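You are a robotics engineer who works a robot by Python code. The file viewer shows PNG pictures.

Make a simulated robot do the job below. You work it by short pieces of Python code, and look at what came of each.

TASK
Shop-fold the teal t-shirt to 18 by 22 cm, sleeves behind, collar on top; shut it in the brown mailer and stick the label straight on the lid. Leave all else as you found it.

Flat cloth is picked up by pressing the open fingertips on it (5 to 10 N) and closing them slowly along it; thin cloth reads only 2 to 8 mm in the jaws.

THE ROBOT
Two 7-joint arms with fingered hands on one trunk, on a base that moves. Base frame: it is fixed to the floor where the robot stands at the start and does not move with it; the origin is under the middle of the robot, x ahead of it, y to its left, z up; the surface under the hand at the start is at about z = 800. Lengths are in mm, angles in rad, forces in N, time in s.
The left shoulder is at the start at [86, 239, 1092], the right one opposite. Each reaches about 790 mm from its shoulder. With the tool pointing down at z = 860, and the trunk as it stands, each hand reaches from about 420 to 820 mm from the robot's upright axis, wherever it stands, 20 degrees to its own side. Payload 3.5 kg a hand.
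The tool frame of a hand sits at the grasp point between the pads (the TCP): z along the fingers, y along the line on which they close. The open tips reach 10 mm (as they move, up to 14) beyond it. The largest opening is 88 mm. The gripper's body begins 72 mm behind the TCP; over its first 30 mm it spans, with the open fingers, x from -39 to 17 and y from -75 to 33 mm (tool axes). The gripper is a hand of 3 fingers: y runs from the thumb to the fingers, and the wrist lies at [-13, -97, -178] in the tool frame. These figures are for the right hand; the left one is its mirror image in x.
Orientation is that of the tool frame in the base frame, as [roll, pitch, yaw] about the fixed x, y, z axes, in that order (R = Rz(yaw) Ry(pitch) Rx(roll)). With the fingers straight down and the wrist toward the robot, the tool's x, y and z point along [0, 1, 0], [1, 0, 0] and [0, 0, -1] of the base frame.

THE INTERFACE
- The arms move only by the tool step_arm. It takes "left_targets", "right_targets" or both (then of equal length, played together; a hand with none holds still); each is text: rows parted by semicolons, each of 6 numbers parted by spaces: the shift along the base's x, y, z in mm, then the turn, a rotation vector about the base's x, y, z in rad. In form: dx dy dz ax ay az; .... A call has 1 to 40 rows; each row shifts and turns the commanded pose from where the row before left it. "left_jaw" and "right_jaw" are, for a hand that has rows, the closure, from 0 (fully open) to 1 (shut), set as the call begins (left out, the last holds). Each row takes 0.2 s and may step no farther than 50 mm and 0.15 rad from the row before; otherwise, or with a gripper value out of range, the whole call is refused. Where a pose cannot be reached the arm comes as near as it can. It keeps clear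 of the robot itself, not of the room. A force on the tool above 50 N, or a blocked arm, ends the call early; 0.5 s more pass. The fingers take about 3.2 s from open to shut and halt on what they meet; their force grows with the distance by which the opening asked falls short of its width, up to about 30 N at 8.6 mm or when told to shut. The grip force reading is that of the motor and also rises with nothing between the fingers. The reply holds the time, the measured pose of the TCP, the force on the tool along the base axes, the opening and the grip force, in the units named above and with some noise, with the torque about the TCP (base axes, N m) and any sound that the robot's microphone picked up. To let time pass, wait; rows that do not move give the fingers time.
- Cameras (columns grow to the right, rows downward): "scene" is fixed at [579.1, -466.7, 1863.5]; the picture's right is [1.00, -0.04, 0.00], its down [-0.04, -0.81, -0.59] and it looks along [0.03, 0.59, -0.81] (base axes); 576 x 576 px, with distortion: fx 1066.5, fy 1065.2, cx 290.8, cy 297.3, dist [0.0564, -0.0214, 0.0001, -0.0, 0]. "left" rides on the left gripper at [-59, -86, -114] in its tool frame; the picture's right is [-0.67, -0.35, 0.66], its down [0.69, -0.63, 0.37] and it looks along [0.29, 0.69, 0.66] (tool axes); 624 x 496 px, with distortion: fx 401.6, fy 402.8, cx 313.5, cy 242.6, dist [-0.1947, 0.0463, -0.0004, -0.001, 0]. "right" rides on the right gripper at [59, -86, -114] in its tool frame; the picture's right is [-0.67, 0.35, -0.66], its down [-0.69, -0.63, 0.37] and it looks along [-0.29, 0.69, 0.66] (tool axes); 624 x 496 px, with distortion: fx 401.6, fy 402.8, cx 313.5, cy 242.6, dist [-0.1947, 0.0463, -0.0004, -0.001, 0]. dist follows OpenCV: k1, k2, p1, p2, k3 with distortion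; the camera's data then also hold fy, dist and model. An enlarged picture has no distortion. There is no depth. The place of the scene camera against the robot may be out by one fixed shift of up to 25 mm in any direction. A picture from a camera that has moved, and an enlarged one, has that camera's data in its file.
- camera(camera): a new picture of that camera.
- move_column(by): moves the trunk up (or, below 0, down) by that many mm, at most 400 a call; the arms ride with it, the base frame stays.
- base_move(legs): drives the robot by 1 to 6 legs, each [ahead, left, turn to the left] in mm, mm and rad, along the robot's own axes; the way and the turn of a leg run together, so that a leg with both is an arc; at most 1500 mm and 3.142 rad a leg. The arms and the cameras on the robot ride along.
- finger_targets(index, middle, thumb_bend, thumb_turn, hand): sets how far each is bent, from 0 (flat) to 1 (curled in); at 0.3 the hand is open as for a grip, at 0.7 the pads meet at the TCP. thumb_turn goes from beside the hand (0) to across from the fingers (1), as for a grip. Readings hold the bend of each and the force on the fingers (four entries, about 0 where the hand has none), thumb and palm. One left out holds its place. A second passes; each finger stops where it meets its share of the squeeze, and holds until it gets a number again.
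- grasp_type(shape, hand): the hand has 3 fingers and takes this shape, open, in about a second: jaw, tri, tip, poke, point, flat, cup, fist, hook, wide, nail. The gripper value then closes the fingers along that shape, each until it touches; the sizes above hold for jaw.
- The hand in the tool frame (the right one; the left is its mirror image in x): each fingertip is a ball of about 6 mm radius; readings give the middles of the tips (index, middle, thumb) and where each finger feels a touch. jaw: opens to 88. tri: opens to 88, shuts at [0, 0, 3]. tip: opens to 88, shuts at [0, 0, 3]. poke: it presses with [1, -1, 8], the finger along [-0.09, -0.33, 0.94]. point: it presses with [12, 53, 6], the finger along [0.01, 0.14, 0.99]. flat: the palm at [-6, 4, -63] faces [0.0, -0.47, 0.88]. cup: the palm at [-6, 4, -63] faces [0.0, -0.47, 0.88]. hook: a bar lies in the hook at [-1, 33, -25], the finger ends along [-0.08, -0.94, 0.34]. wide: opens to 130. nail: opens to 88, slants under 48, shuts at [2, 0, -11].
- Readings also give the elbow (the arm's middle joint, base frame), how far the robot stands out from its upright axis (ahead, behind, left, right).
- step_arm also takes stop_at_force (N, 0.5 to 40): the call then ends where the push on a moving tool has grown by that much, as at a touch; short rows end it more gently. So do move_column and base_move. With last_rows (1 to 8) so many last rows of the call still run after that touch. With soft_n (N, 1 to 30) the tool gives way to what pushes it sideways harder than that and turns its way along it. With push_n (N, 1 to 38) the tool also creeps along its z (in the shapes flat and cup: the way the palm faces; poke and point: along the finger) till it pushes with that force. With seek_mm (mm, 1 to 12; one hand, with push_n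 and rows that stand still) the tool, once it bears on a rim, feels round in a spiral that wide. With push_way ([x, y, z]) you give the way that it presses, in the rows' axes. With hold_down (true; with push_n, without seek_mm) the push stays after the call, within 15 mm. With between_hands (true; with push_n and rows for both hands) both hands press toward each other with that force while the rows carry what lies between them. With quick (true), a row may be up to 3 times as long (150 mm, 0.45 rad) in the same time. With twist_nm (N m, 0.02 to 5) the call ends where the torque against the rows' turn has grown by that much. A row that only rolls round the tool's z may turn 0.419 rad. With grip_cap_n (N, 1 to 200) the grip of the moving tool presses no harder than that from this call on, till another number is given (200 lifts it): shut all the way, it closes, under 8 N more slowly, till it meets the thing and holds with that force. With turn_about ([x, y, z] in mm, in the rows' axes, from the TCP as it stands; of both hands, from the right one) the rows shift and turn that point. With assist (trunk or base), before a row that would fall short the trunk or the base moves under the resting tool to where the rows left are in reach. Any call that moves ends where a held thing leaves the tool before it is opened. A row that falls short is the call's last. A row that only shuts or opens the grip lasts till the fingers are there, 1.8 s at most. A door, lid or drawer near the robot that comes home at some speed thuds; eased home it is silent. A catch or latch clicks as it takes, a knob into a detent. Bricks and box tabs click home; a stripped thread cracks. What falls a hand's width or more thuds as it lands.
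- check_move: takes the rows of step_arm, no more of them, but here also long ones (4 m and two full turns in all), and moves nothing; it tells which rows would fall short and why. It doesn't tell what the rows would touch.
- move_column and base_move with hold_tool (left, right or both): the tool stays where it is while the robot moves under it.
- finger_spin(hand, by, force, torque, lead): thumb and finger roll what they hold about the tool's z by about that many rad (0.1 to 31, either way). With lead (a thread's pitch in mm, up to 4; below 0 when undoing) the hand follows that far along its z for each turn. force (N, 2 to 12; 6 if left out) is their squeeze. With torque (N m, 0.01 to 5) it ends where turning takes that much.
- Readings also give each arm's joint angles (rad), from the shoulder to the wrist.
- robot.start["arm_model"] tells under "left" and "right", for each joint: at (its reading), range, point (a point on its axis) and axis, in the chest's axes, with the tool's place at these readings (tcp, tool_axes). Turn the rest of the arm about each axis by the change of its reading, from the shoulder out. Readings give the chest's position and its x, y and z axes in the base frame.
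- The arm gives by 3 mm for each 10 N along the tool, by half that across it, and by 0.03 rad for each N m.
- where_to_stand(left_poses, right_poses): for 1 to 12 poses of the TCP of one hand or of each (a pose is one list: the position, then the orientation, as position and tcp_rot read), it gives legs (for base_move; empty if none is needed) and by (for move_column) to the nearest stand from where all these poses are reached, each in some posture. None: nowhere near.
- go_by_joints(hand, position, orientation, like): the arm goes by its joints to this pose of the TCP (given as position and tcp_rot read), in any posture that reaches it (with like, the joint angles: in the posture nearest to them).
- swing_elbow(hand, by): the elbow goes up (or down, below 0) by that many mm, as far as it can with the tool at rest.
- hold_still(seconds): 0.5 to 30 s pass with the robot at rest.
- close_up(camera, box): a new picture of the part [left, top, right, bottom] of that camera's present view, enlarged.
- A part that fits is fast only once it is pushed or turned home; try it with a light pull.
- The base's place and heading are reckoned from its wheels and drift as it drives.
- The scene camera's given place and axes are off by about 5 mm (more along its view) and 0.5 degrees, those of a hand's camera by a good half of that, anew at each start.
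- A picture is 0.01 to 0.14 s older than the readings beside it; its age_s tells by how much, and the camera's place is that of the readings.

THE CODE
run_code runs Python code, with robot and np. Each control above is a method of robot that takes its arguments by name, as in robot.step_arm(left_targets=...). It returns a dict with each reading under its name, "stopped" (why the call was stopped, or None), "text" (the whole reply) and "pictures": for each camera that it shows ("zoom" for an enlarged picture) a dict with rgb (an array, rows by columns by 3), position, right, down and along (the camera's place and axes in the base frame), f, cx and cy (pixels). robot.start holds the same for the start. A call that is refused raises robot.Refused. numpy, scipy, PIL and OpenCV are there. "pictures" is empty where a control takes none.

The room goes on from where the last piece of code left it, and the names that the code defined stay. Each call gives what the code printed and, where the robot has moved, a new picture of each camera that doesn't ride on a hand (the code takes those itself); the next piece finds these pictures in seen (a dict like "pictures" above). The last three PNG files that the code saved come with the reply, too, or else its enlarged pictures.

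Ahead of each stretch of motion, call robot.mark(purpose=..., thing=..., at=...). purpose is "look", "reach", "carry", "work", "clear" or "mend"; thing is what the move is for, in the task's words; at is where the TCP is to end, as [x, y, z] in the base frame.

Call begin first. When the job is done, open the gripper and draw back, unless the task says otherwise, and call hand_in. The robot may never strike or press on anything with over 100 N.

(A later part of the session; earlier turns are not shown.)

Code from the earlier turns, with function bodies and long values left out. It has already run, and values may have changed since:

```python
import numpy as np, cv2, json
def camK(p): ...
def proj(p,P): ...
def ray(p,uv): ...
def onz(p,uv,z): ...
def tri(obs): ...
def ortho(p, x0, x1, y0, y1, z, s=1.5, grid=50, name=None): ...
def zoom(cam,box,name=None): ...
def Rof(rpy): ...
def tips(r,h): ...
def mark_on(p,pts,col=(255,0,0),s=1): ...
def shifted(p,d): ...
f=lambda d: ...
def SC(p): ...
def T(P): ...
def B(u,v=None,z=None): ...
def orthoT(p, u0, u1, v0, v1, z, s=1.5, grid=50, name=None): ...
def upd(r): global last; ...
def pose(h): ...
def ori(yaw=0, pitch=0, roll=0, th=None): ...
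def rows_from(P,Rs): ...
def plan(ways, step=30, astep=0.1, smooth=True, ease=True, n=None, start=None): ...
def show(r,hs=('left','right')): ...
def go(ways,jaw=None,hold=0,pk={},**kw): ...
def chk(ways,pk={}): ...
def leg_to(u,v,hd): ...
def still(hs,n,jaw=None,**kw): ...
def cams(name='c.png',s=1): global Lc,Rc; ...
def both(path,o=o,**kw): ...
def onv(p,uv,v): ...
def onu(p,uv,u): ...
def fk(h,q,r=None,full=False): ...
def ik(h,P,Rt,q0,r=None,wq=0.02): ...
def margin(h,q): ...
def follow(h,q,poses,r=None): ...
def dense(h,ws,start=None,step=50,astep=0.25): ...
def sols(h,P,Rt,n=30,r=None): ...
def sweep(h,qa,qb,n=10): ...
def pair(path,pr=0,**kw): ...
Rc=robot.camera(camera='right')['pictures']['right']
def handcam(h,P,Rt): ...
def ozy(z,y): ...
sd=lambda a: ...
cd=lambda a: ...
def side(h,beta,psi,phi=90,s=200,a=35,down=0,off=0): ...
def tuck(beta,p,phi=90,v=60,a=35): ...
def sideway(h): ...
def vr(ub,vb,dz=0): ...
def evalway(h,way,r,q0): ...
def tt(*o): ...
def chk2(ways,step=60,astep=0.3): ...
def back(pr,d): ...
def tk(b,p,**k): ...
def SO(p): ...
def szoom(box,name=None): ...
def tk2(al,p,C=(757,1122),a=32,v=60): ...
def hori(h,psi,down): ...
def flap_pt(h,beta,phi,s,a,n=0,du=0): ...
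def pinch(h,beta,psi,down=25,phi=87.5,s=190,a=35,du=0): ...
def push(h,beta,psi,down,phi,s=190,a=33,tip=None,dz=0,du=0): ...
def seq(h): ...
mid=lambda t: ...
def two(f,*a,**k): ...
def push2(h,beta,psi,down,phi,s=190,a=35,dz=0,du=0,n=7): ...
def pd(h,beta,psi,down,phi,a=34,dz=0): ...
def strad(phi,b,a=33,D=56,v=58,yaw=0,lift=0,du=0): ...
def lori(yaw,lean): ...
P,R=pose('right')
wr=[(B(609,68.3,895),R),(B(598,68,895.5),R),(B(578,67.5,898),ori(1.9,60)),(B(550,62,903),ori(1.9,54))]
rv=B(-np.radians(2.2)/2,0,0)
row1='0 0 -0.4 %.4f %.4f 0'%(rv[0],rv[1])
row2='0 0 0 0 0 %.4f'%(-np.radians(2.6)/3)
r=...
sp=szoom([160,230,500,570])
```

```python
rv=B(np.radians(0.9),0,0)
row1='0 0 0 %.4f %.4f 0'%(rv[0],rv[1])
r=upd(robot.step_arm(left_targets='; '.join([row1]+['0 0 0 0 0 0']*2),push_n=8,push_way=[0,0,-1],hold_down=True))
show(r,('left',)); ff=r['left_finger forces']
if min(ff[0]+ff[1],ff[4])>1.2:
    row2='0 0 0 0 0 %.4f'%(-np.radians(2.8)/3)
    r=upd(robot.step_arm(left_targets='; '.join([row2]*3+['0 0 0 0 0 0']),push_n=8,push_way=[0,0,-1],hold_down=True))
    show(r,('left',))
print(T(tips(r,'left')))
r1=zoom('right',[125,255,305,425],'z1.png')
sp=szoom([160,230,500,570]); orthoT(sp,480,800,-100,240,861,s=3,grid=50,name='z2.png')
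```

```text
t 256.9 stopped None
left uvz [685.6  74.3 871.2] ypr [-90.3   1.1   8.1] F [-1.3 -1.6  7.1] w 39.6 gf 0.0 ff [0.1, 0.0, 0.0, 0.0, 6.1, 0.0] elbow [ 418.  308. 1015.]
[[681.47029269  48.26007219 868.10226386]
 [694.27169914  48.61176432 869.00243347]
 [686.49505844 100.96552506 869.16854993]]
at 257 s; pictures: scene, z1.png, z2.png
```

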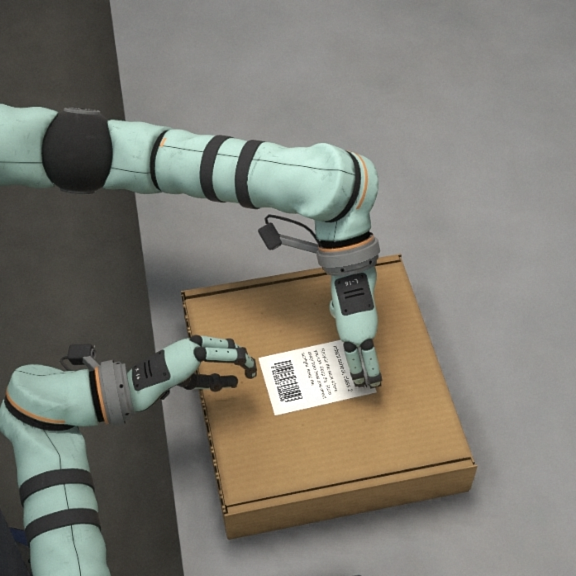

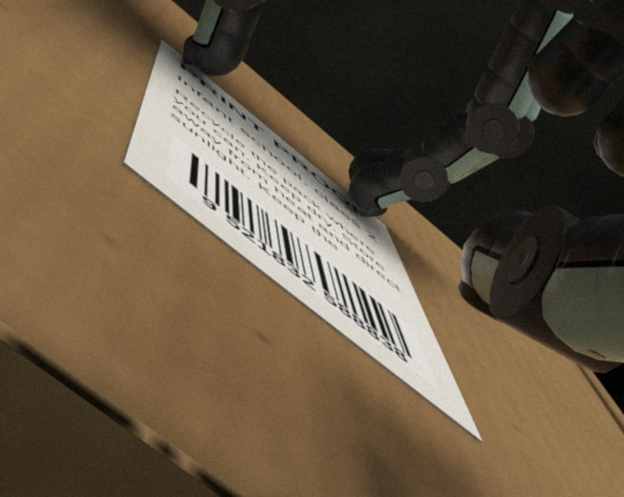

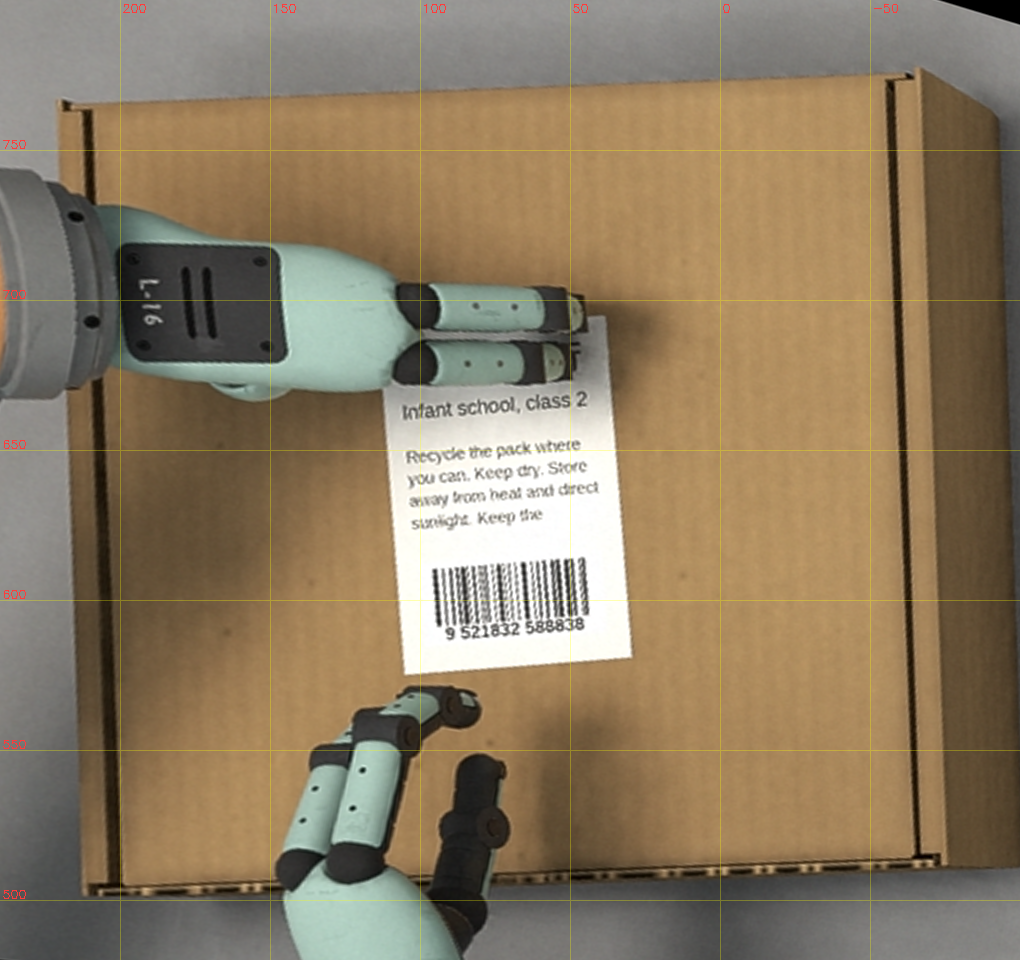

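```python
def LP(s,t,z): 
    return B(578.2+s*cd(4.3)-t*sd(4.3)+2.7,67.3+s*sd(4.3)+t*cd(4.3)-2,z)
Rw=ori(2,40)
wr=[(LP(25,10,897),ori(2,46)),(LP(56,19,887),ori(2,41)),(LP(62,20,879),Rw)]
wz=[(LP(52,-20,874),Rw),(LP(28,20,874),Rw),(LP(13,-20,874),Rw)]
res=chk({'right':wr+wz})
if 'fall short' not in res['text']:
    robot.mark(purpose='work',thing='label',at=list(wz[-1][0]))
    r=go({'right':wr},jaw={'right':1.0},pk=dict(n=8))
    P,R=pose('right')
    r=go({'right':[(P+[0,0,-9],R)]},pk=dict(n=4,ease=False),stop_at_force=5)
    show(r); print(T(tips(r,'right')))
    cams()
```

```text
every row is in reach
right fingertips at the last pose, as now bent (base frame): [[595.0, 133.0, 880.0], [598.0, 118.0, 880.0], [574.0, 124.0, 861.0]]
t 259.0 stopped None
right uvz [641.1  90.9 878.3] ypr [ 2.  40.2 -0.1] F [1.8 1.1 2.5] w 0.0 gf 3.0 ff [0.0, 0.0, 0.0, 0.0, 0.0, 0.0] elbow [ 384. -207.  949.]
t 260.3 stopped None
right uvz [640.9  90.6 871.3] ypr [ 1.9 40.3 -0.1] F [2.3 2.5 6.4] w 0.0 gf 3.2 ff [0.0, 0.0, 0.0, 0.1, 0.1, 0.1] elbow [ 382. -208.  946.]
t 260.3 stopped None
left uvz [686.2  75.3 871.8] ypr [-90.4   1.2   8.2] F [0.9 0.9 7.9] w 37.6 gf 0.1 ff [0.4, 0.0, 0.0, 0.0, 7.3, 0.1] elbow [ 418.  308. 1017.]
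right uvz [640.9  90.6 871.3] ypr [ 1.9 40.3 -0.1] F [2.3 2.5 6.4] w 0.0 gf 3.2 ff [0.0, 0.0, 0.0, 0.1, 0.1, 0.1] elbow [ 382. -208.  946.]
[[645.79463002  95.29851545 870.1747372 ]
 [644.34386834  81.24549232 870.41521928]
 [640.20426339  90.51577032 867.67011149]]
at 260 s; pictures: scene, c.png
```

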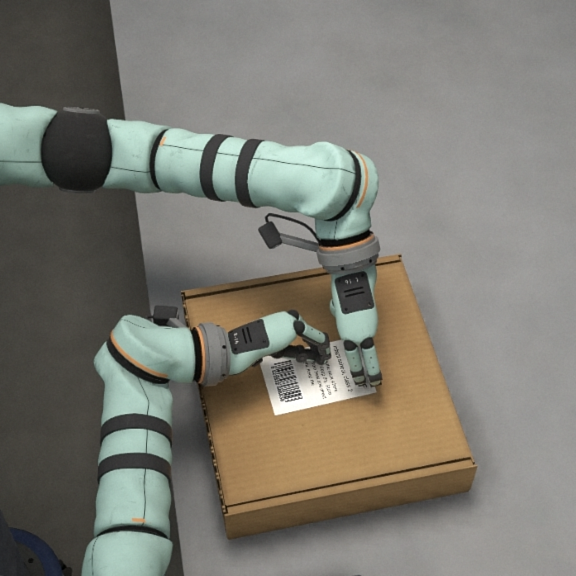

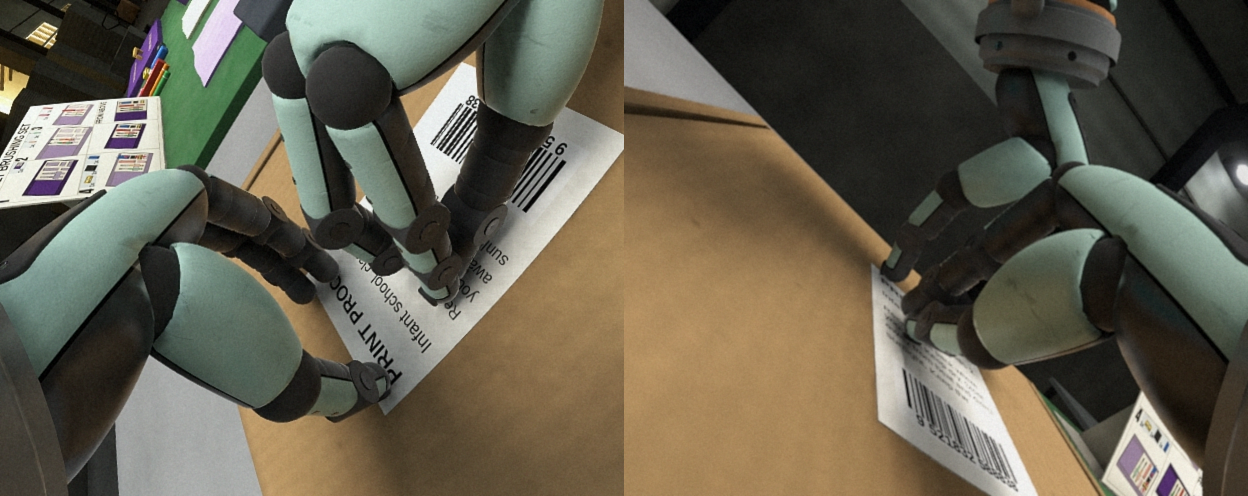

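```python
z0=pose('right')[0][2]
wz=[(LP(52,-20,z0),Rw),(LP(28,20,z0-0.5),Rw),(LP(13,-20,z0-1),Rw)]
r=go({'right':wz},pk=dict(n=20),hold=2,push_n=7,push_way=[0,0,-1])
show(r); print(T(tips(r,'right')), r['right_touch'])
cams()
sp=szoom([160,230,500,570]); orthoT(sp,480,800,-100,240,861,s=3,grid=50,name='z2.png')
```

```text
t 265.2 stopped None
right uvz [595.6  46.5 866.6] ypr [ 1.9 39.9  0.1] F [2.5 4.4 6.5] w 0.0 gf 8.8 ff [0.0, 0.0, 0.1, 0.1, 0.0, 0.1] elbow [ 350. -254.  917.]
t 265.2 stopped None
left uvz [686.2  75.1 871. ] ypr [-90.4   1.1   8.1] F [ 2.4 -1.6  5.4] w 39.8 gf 0.1 ff [1.4, 0.0, 0.0, 0.0, 3.5, 0.1] elbow [ 418.  308. 1016.]
right uvz [595.6  46.5 866.6] ypr [ 1.9 39.9  0.1] F [2.5 4.4 6.5] w 0.0 gf 8.8 ff [0.0, 0.0, 0.1, 0.1, 0.0, 0.1] elbow [ 350. -254.  917.]
Traceback (most recent call last):
  File "code129", line 4, in <module>
    show(r); print(T(tips(r,'right')), r['right_touch'])
                                       ~^^^^^^^^^^^^^^^
KeyError: 'right_touch'
at 265 s; pictures: scene
```

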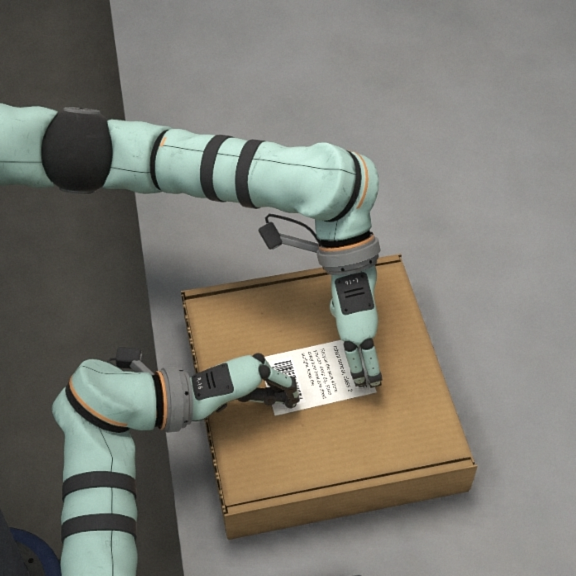

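```python
print(T(tips(r,'right')), r['right_ft_torque'])
cams()
r1=zoom('right',[200,230,420,420],'z1.png')
sp=szoom([160,230,500,570]); orthoT(sp,480,800,-100,240,861,s=3,grid=50,name='z2.png')
```

```text
[[597.84271044  51.59710437 864.97059523]
 [601.20167502  36.70120047 865.90836069]
 [595.98646892  44.62833872 866.99560702]] [-0.17, 0.17, -0.37]
at 265 s; pictures: c.png, z1.png, z2.png
```

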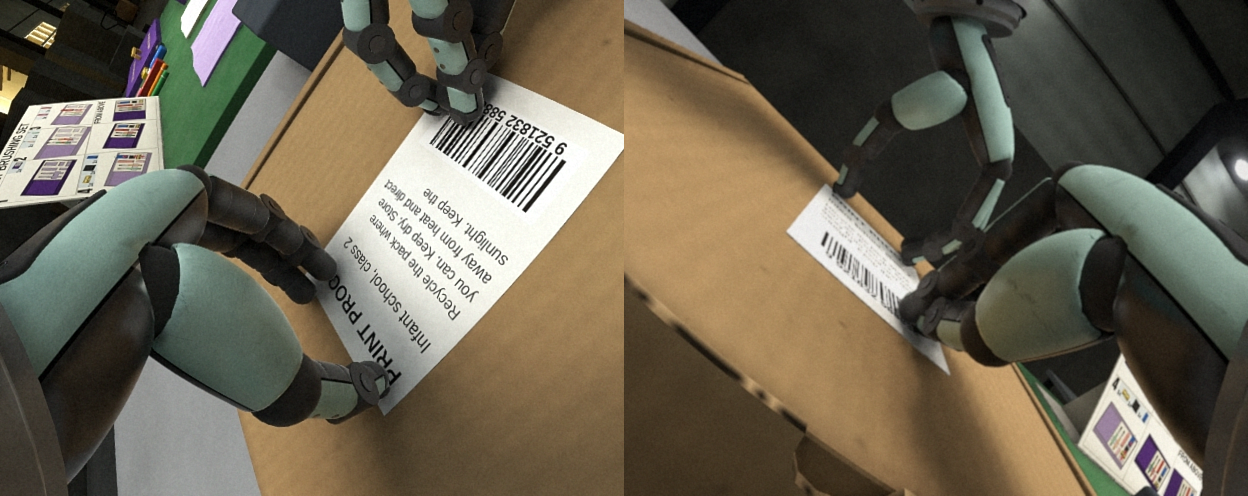

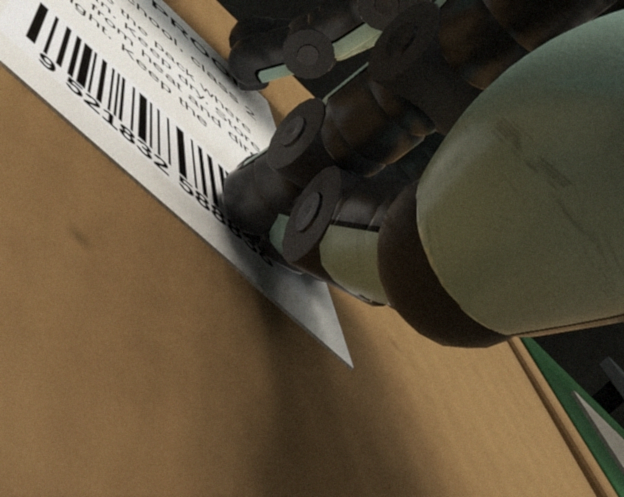

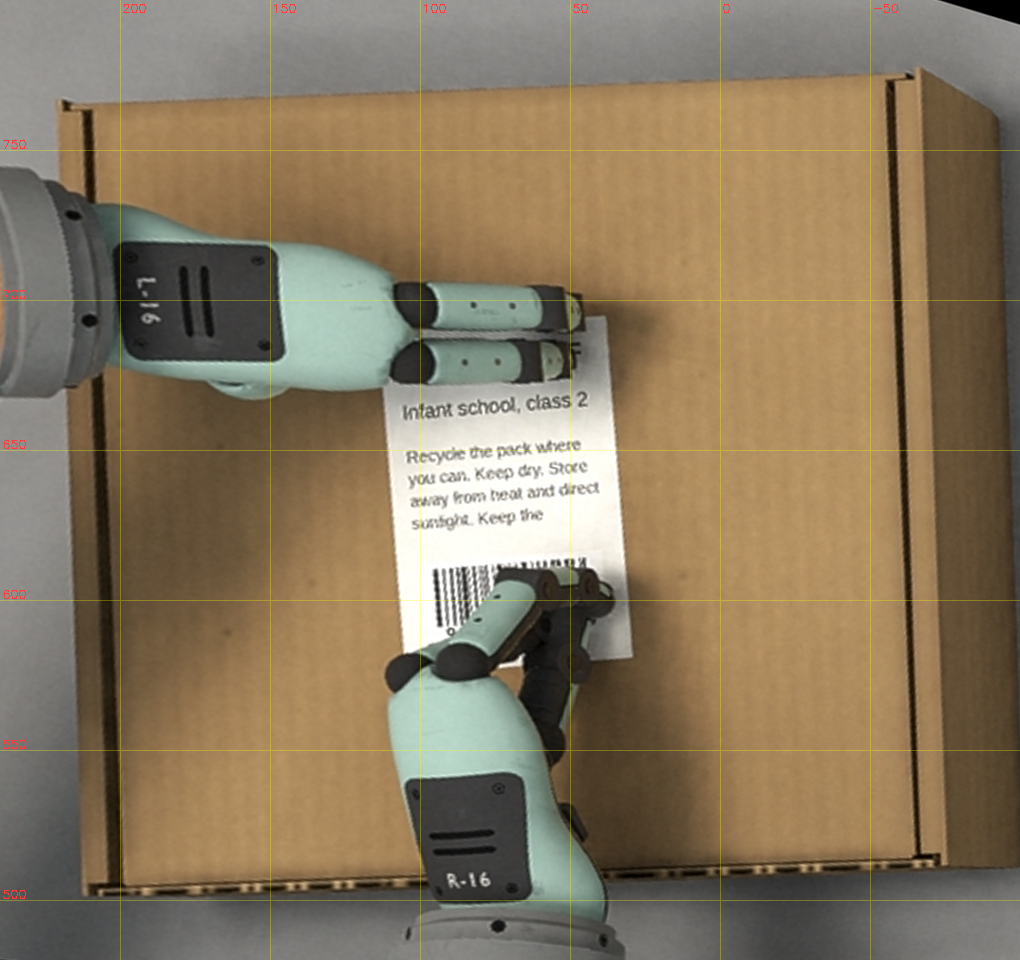

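```python
wr=[(B(592,44,900),ori(2,38)),(B(560,-30,960),ori(0,24)),(B(520,-140,990),ori(0,8))]
wl=[(B(684,80,905),lori(-88,8)),(B(630,170,965),lori(-60,8)),(B(540,280,990),lori(-25,8))]
res=chk({'right':wr,'left':wl})
if 'fall short' not in res['text']:
    robot.mark(purpose='clear',thing='brown mailer',at=list(wr[-1][0]))
    r=go({'right':wr,'left':wl},jaw={'right':0.0,'left':0.0},pk=dict(n=16))
    cams()
    sp=szoom([160,230,500,570],'z1.png'); orthoT(sp,480,800,-100,240,861,s=3,grid=50,name='z2.png')
```

```text
every row is in reach
left fingertips at the last pose, as now bent (base frame): [[521.0, 337.0, 987.0], [525.0, 350.0, 987.0], [473.0, 357.0, 981.0]]
right fingertips at the last pose, as now bent (base frame): [[535.0, -65.0, 984.0], [540.0, -79.0, 984.0], [535.0, -72.0, 987.0]]
t 269.5 stopped None
right uvz [ 520.2 -140.5  987.5] ypr [0.3 8.1 0. ] F [ 1.2  4.  -0.4] w 82.8 gf 0.0 ff [0.1, 0.0, 0.0, 0.0, 0.0, 0.0] elbow [ 316. -363.  971.]
left uvz [539.9 279.2 986.5] ypr [-25.5   7.3   3.2] F [ 2.7 -3.1  0.1] w 82.0 gf 0.1 ff [0.0, 0.0, 0.1, 0.0, 0.0, 0.1] elbow [ 283.  563. 1066.]
at 269 s; pictures: scene, c.png, z1.png, z2.png
```

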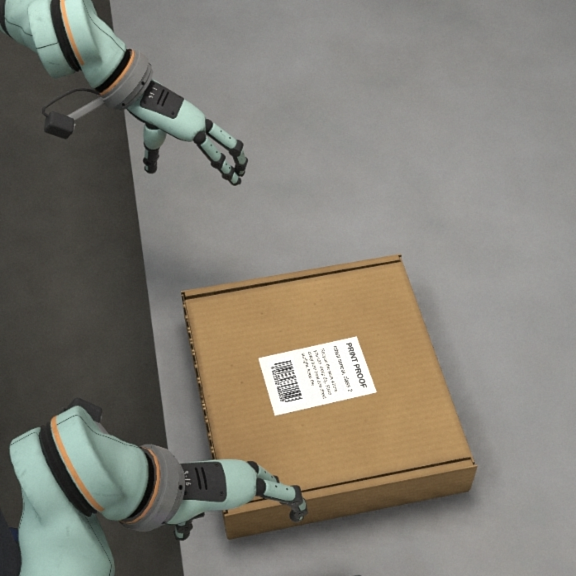

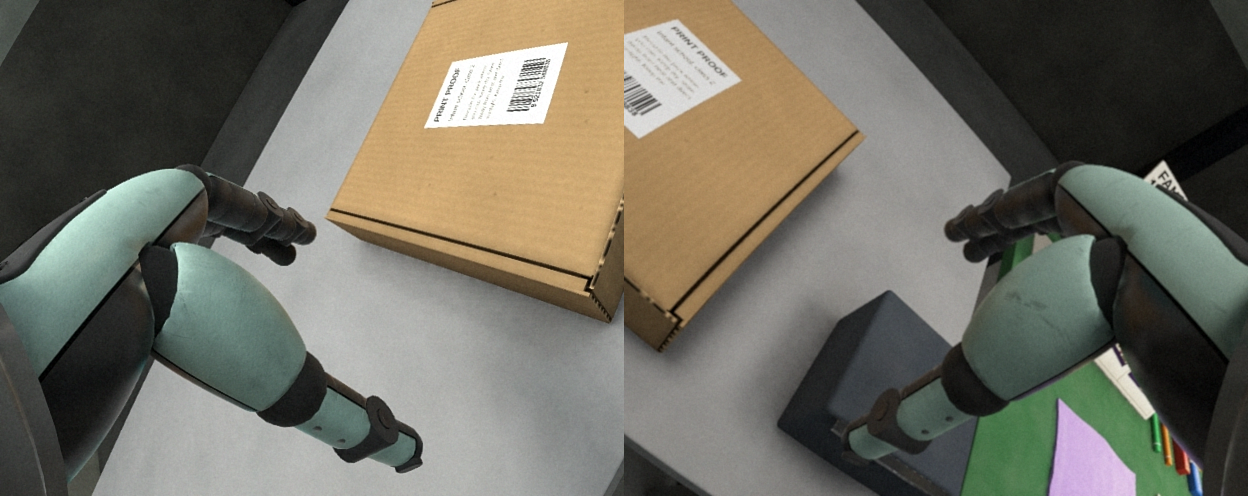

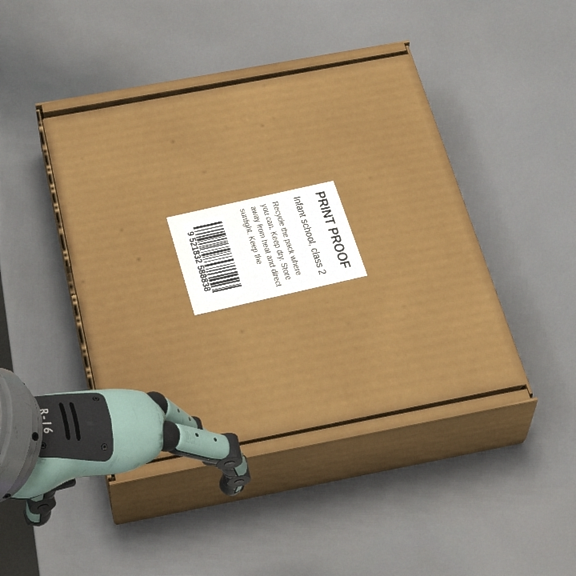

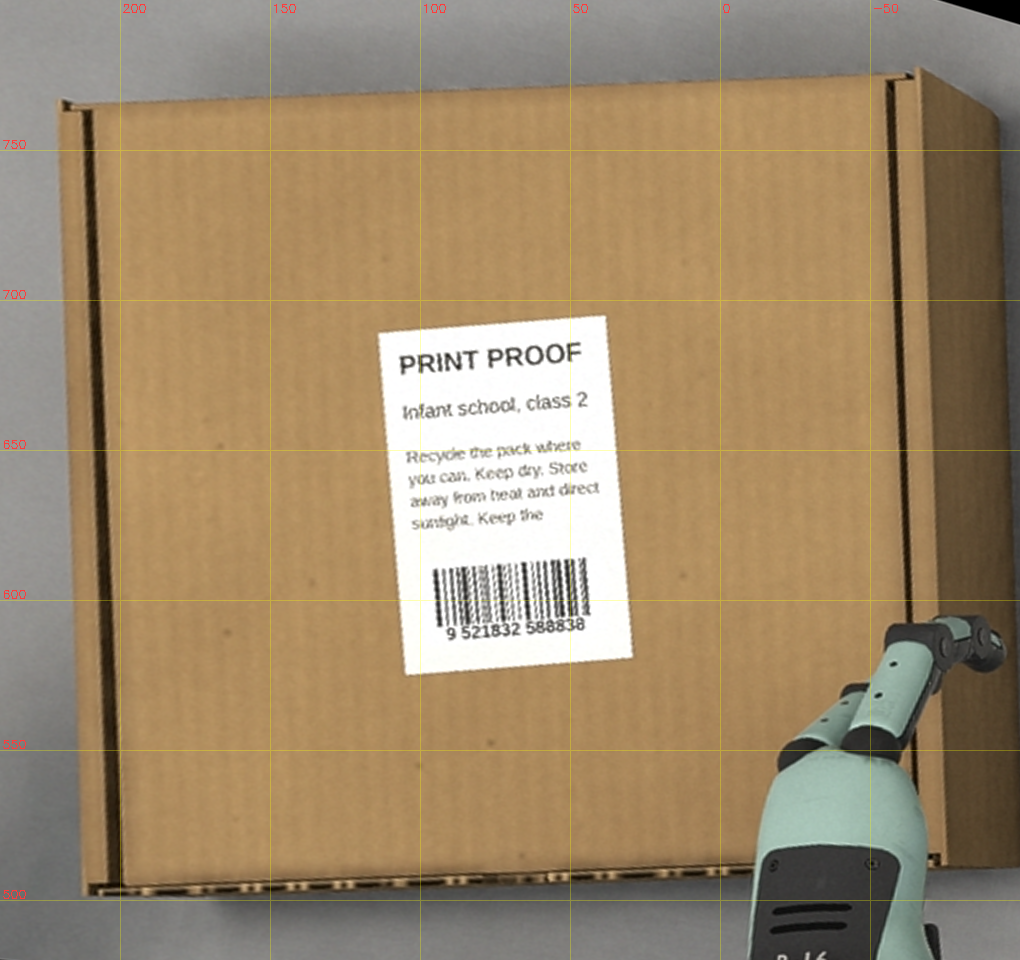

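```python
robot.hold_still(seconds=3)
sp=szoom([160,230,500,570],'z1.png')
cams()
print('dispenser lip corner now',T(onz(Rc,(208,430),874.4)).round(1),' before (514.6,-176.6)')
print('label',np.degrees(np.arctan2(333-316,606-379)),np.degrees(np.arctan2(405-379,675-333)),'lid',np.degrees(np.arctan2(102-75,886-92)),np.degrees(np.arctan2(121-92,884-110)))
l1=zoom('left',[480,160,624,340],'z2.png')
```

```text
dispenser lip corner now [[ 513.4 -176.9  874.4]]  before (514.6,-176.6)
label 4.282878465246133 4.347456907559677 lid 1.9475946829501998 2.1457373859970468
at 272 s; pictures: scene, z1.png, c.png, z2.png
```

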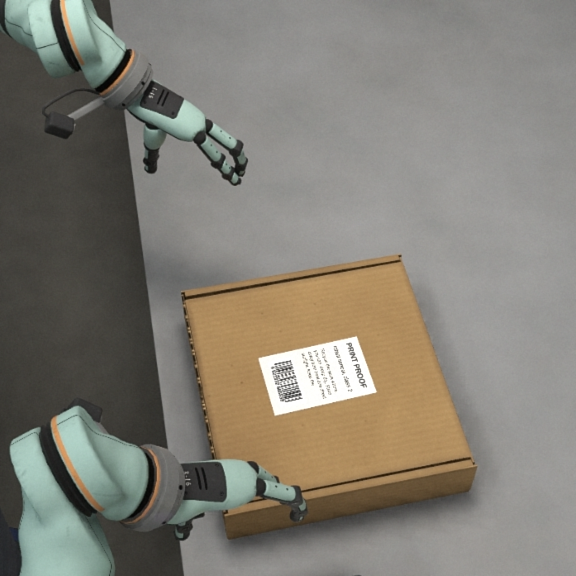

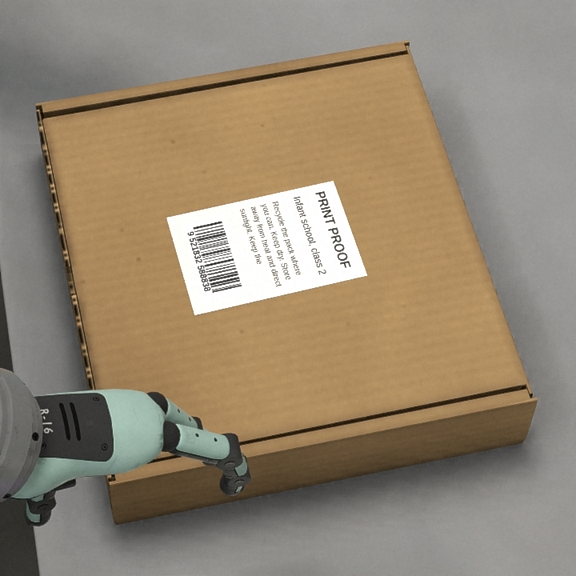

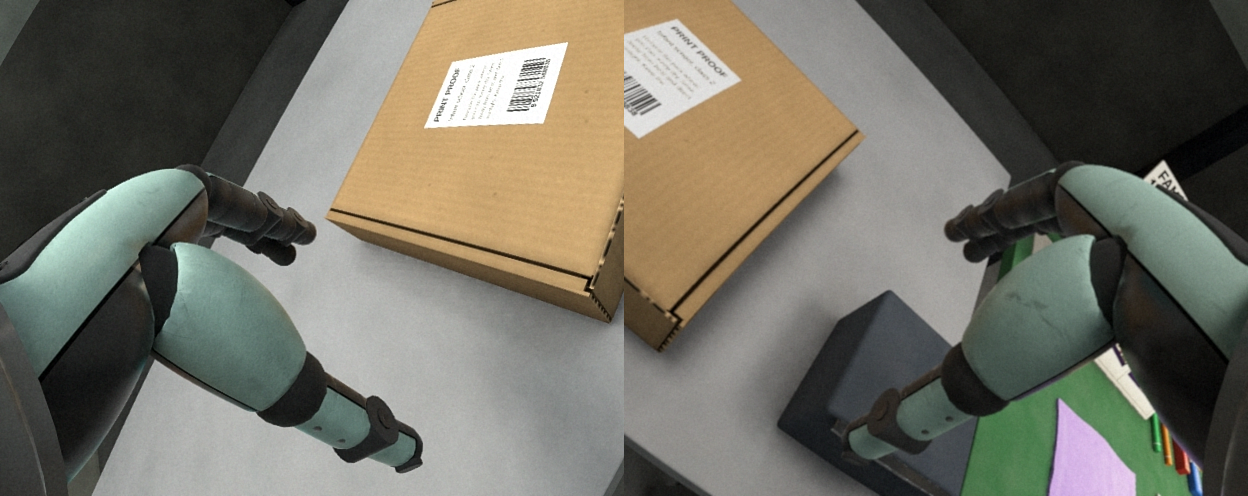

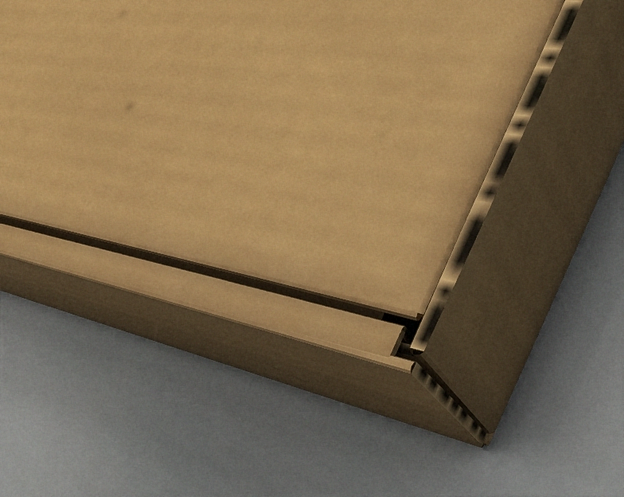

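Request:
hand_in()

```text
Handed in.
```

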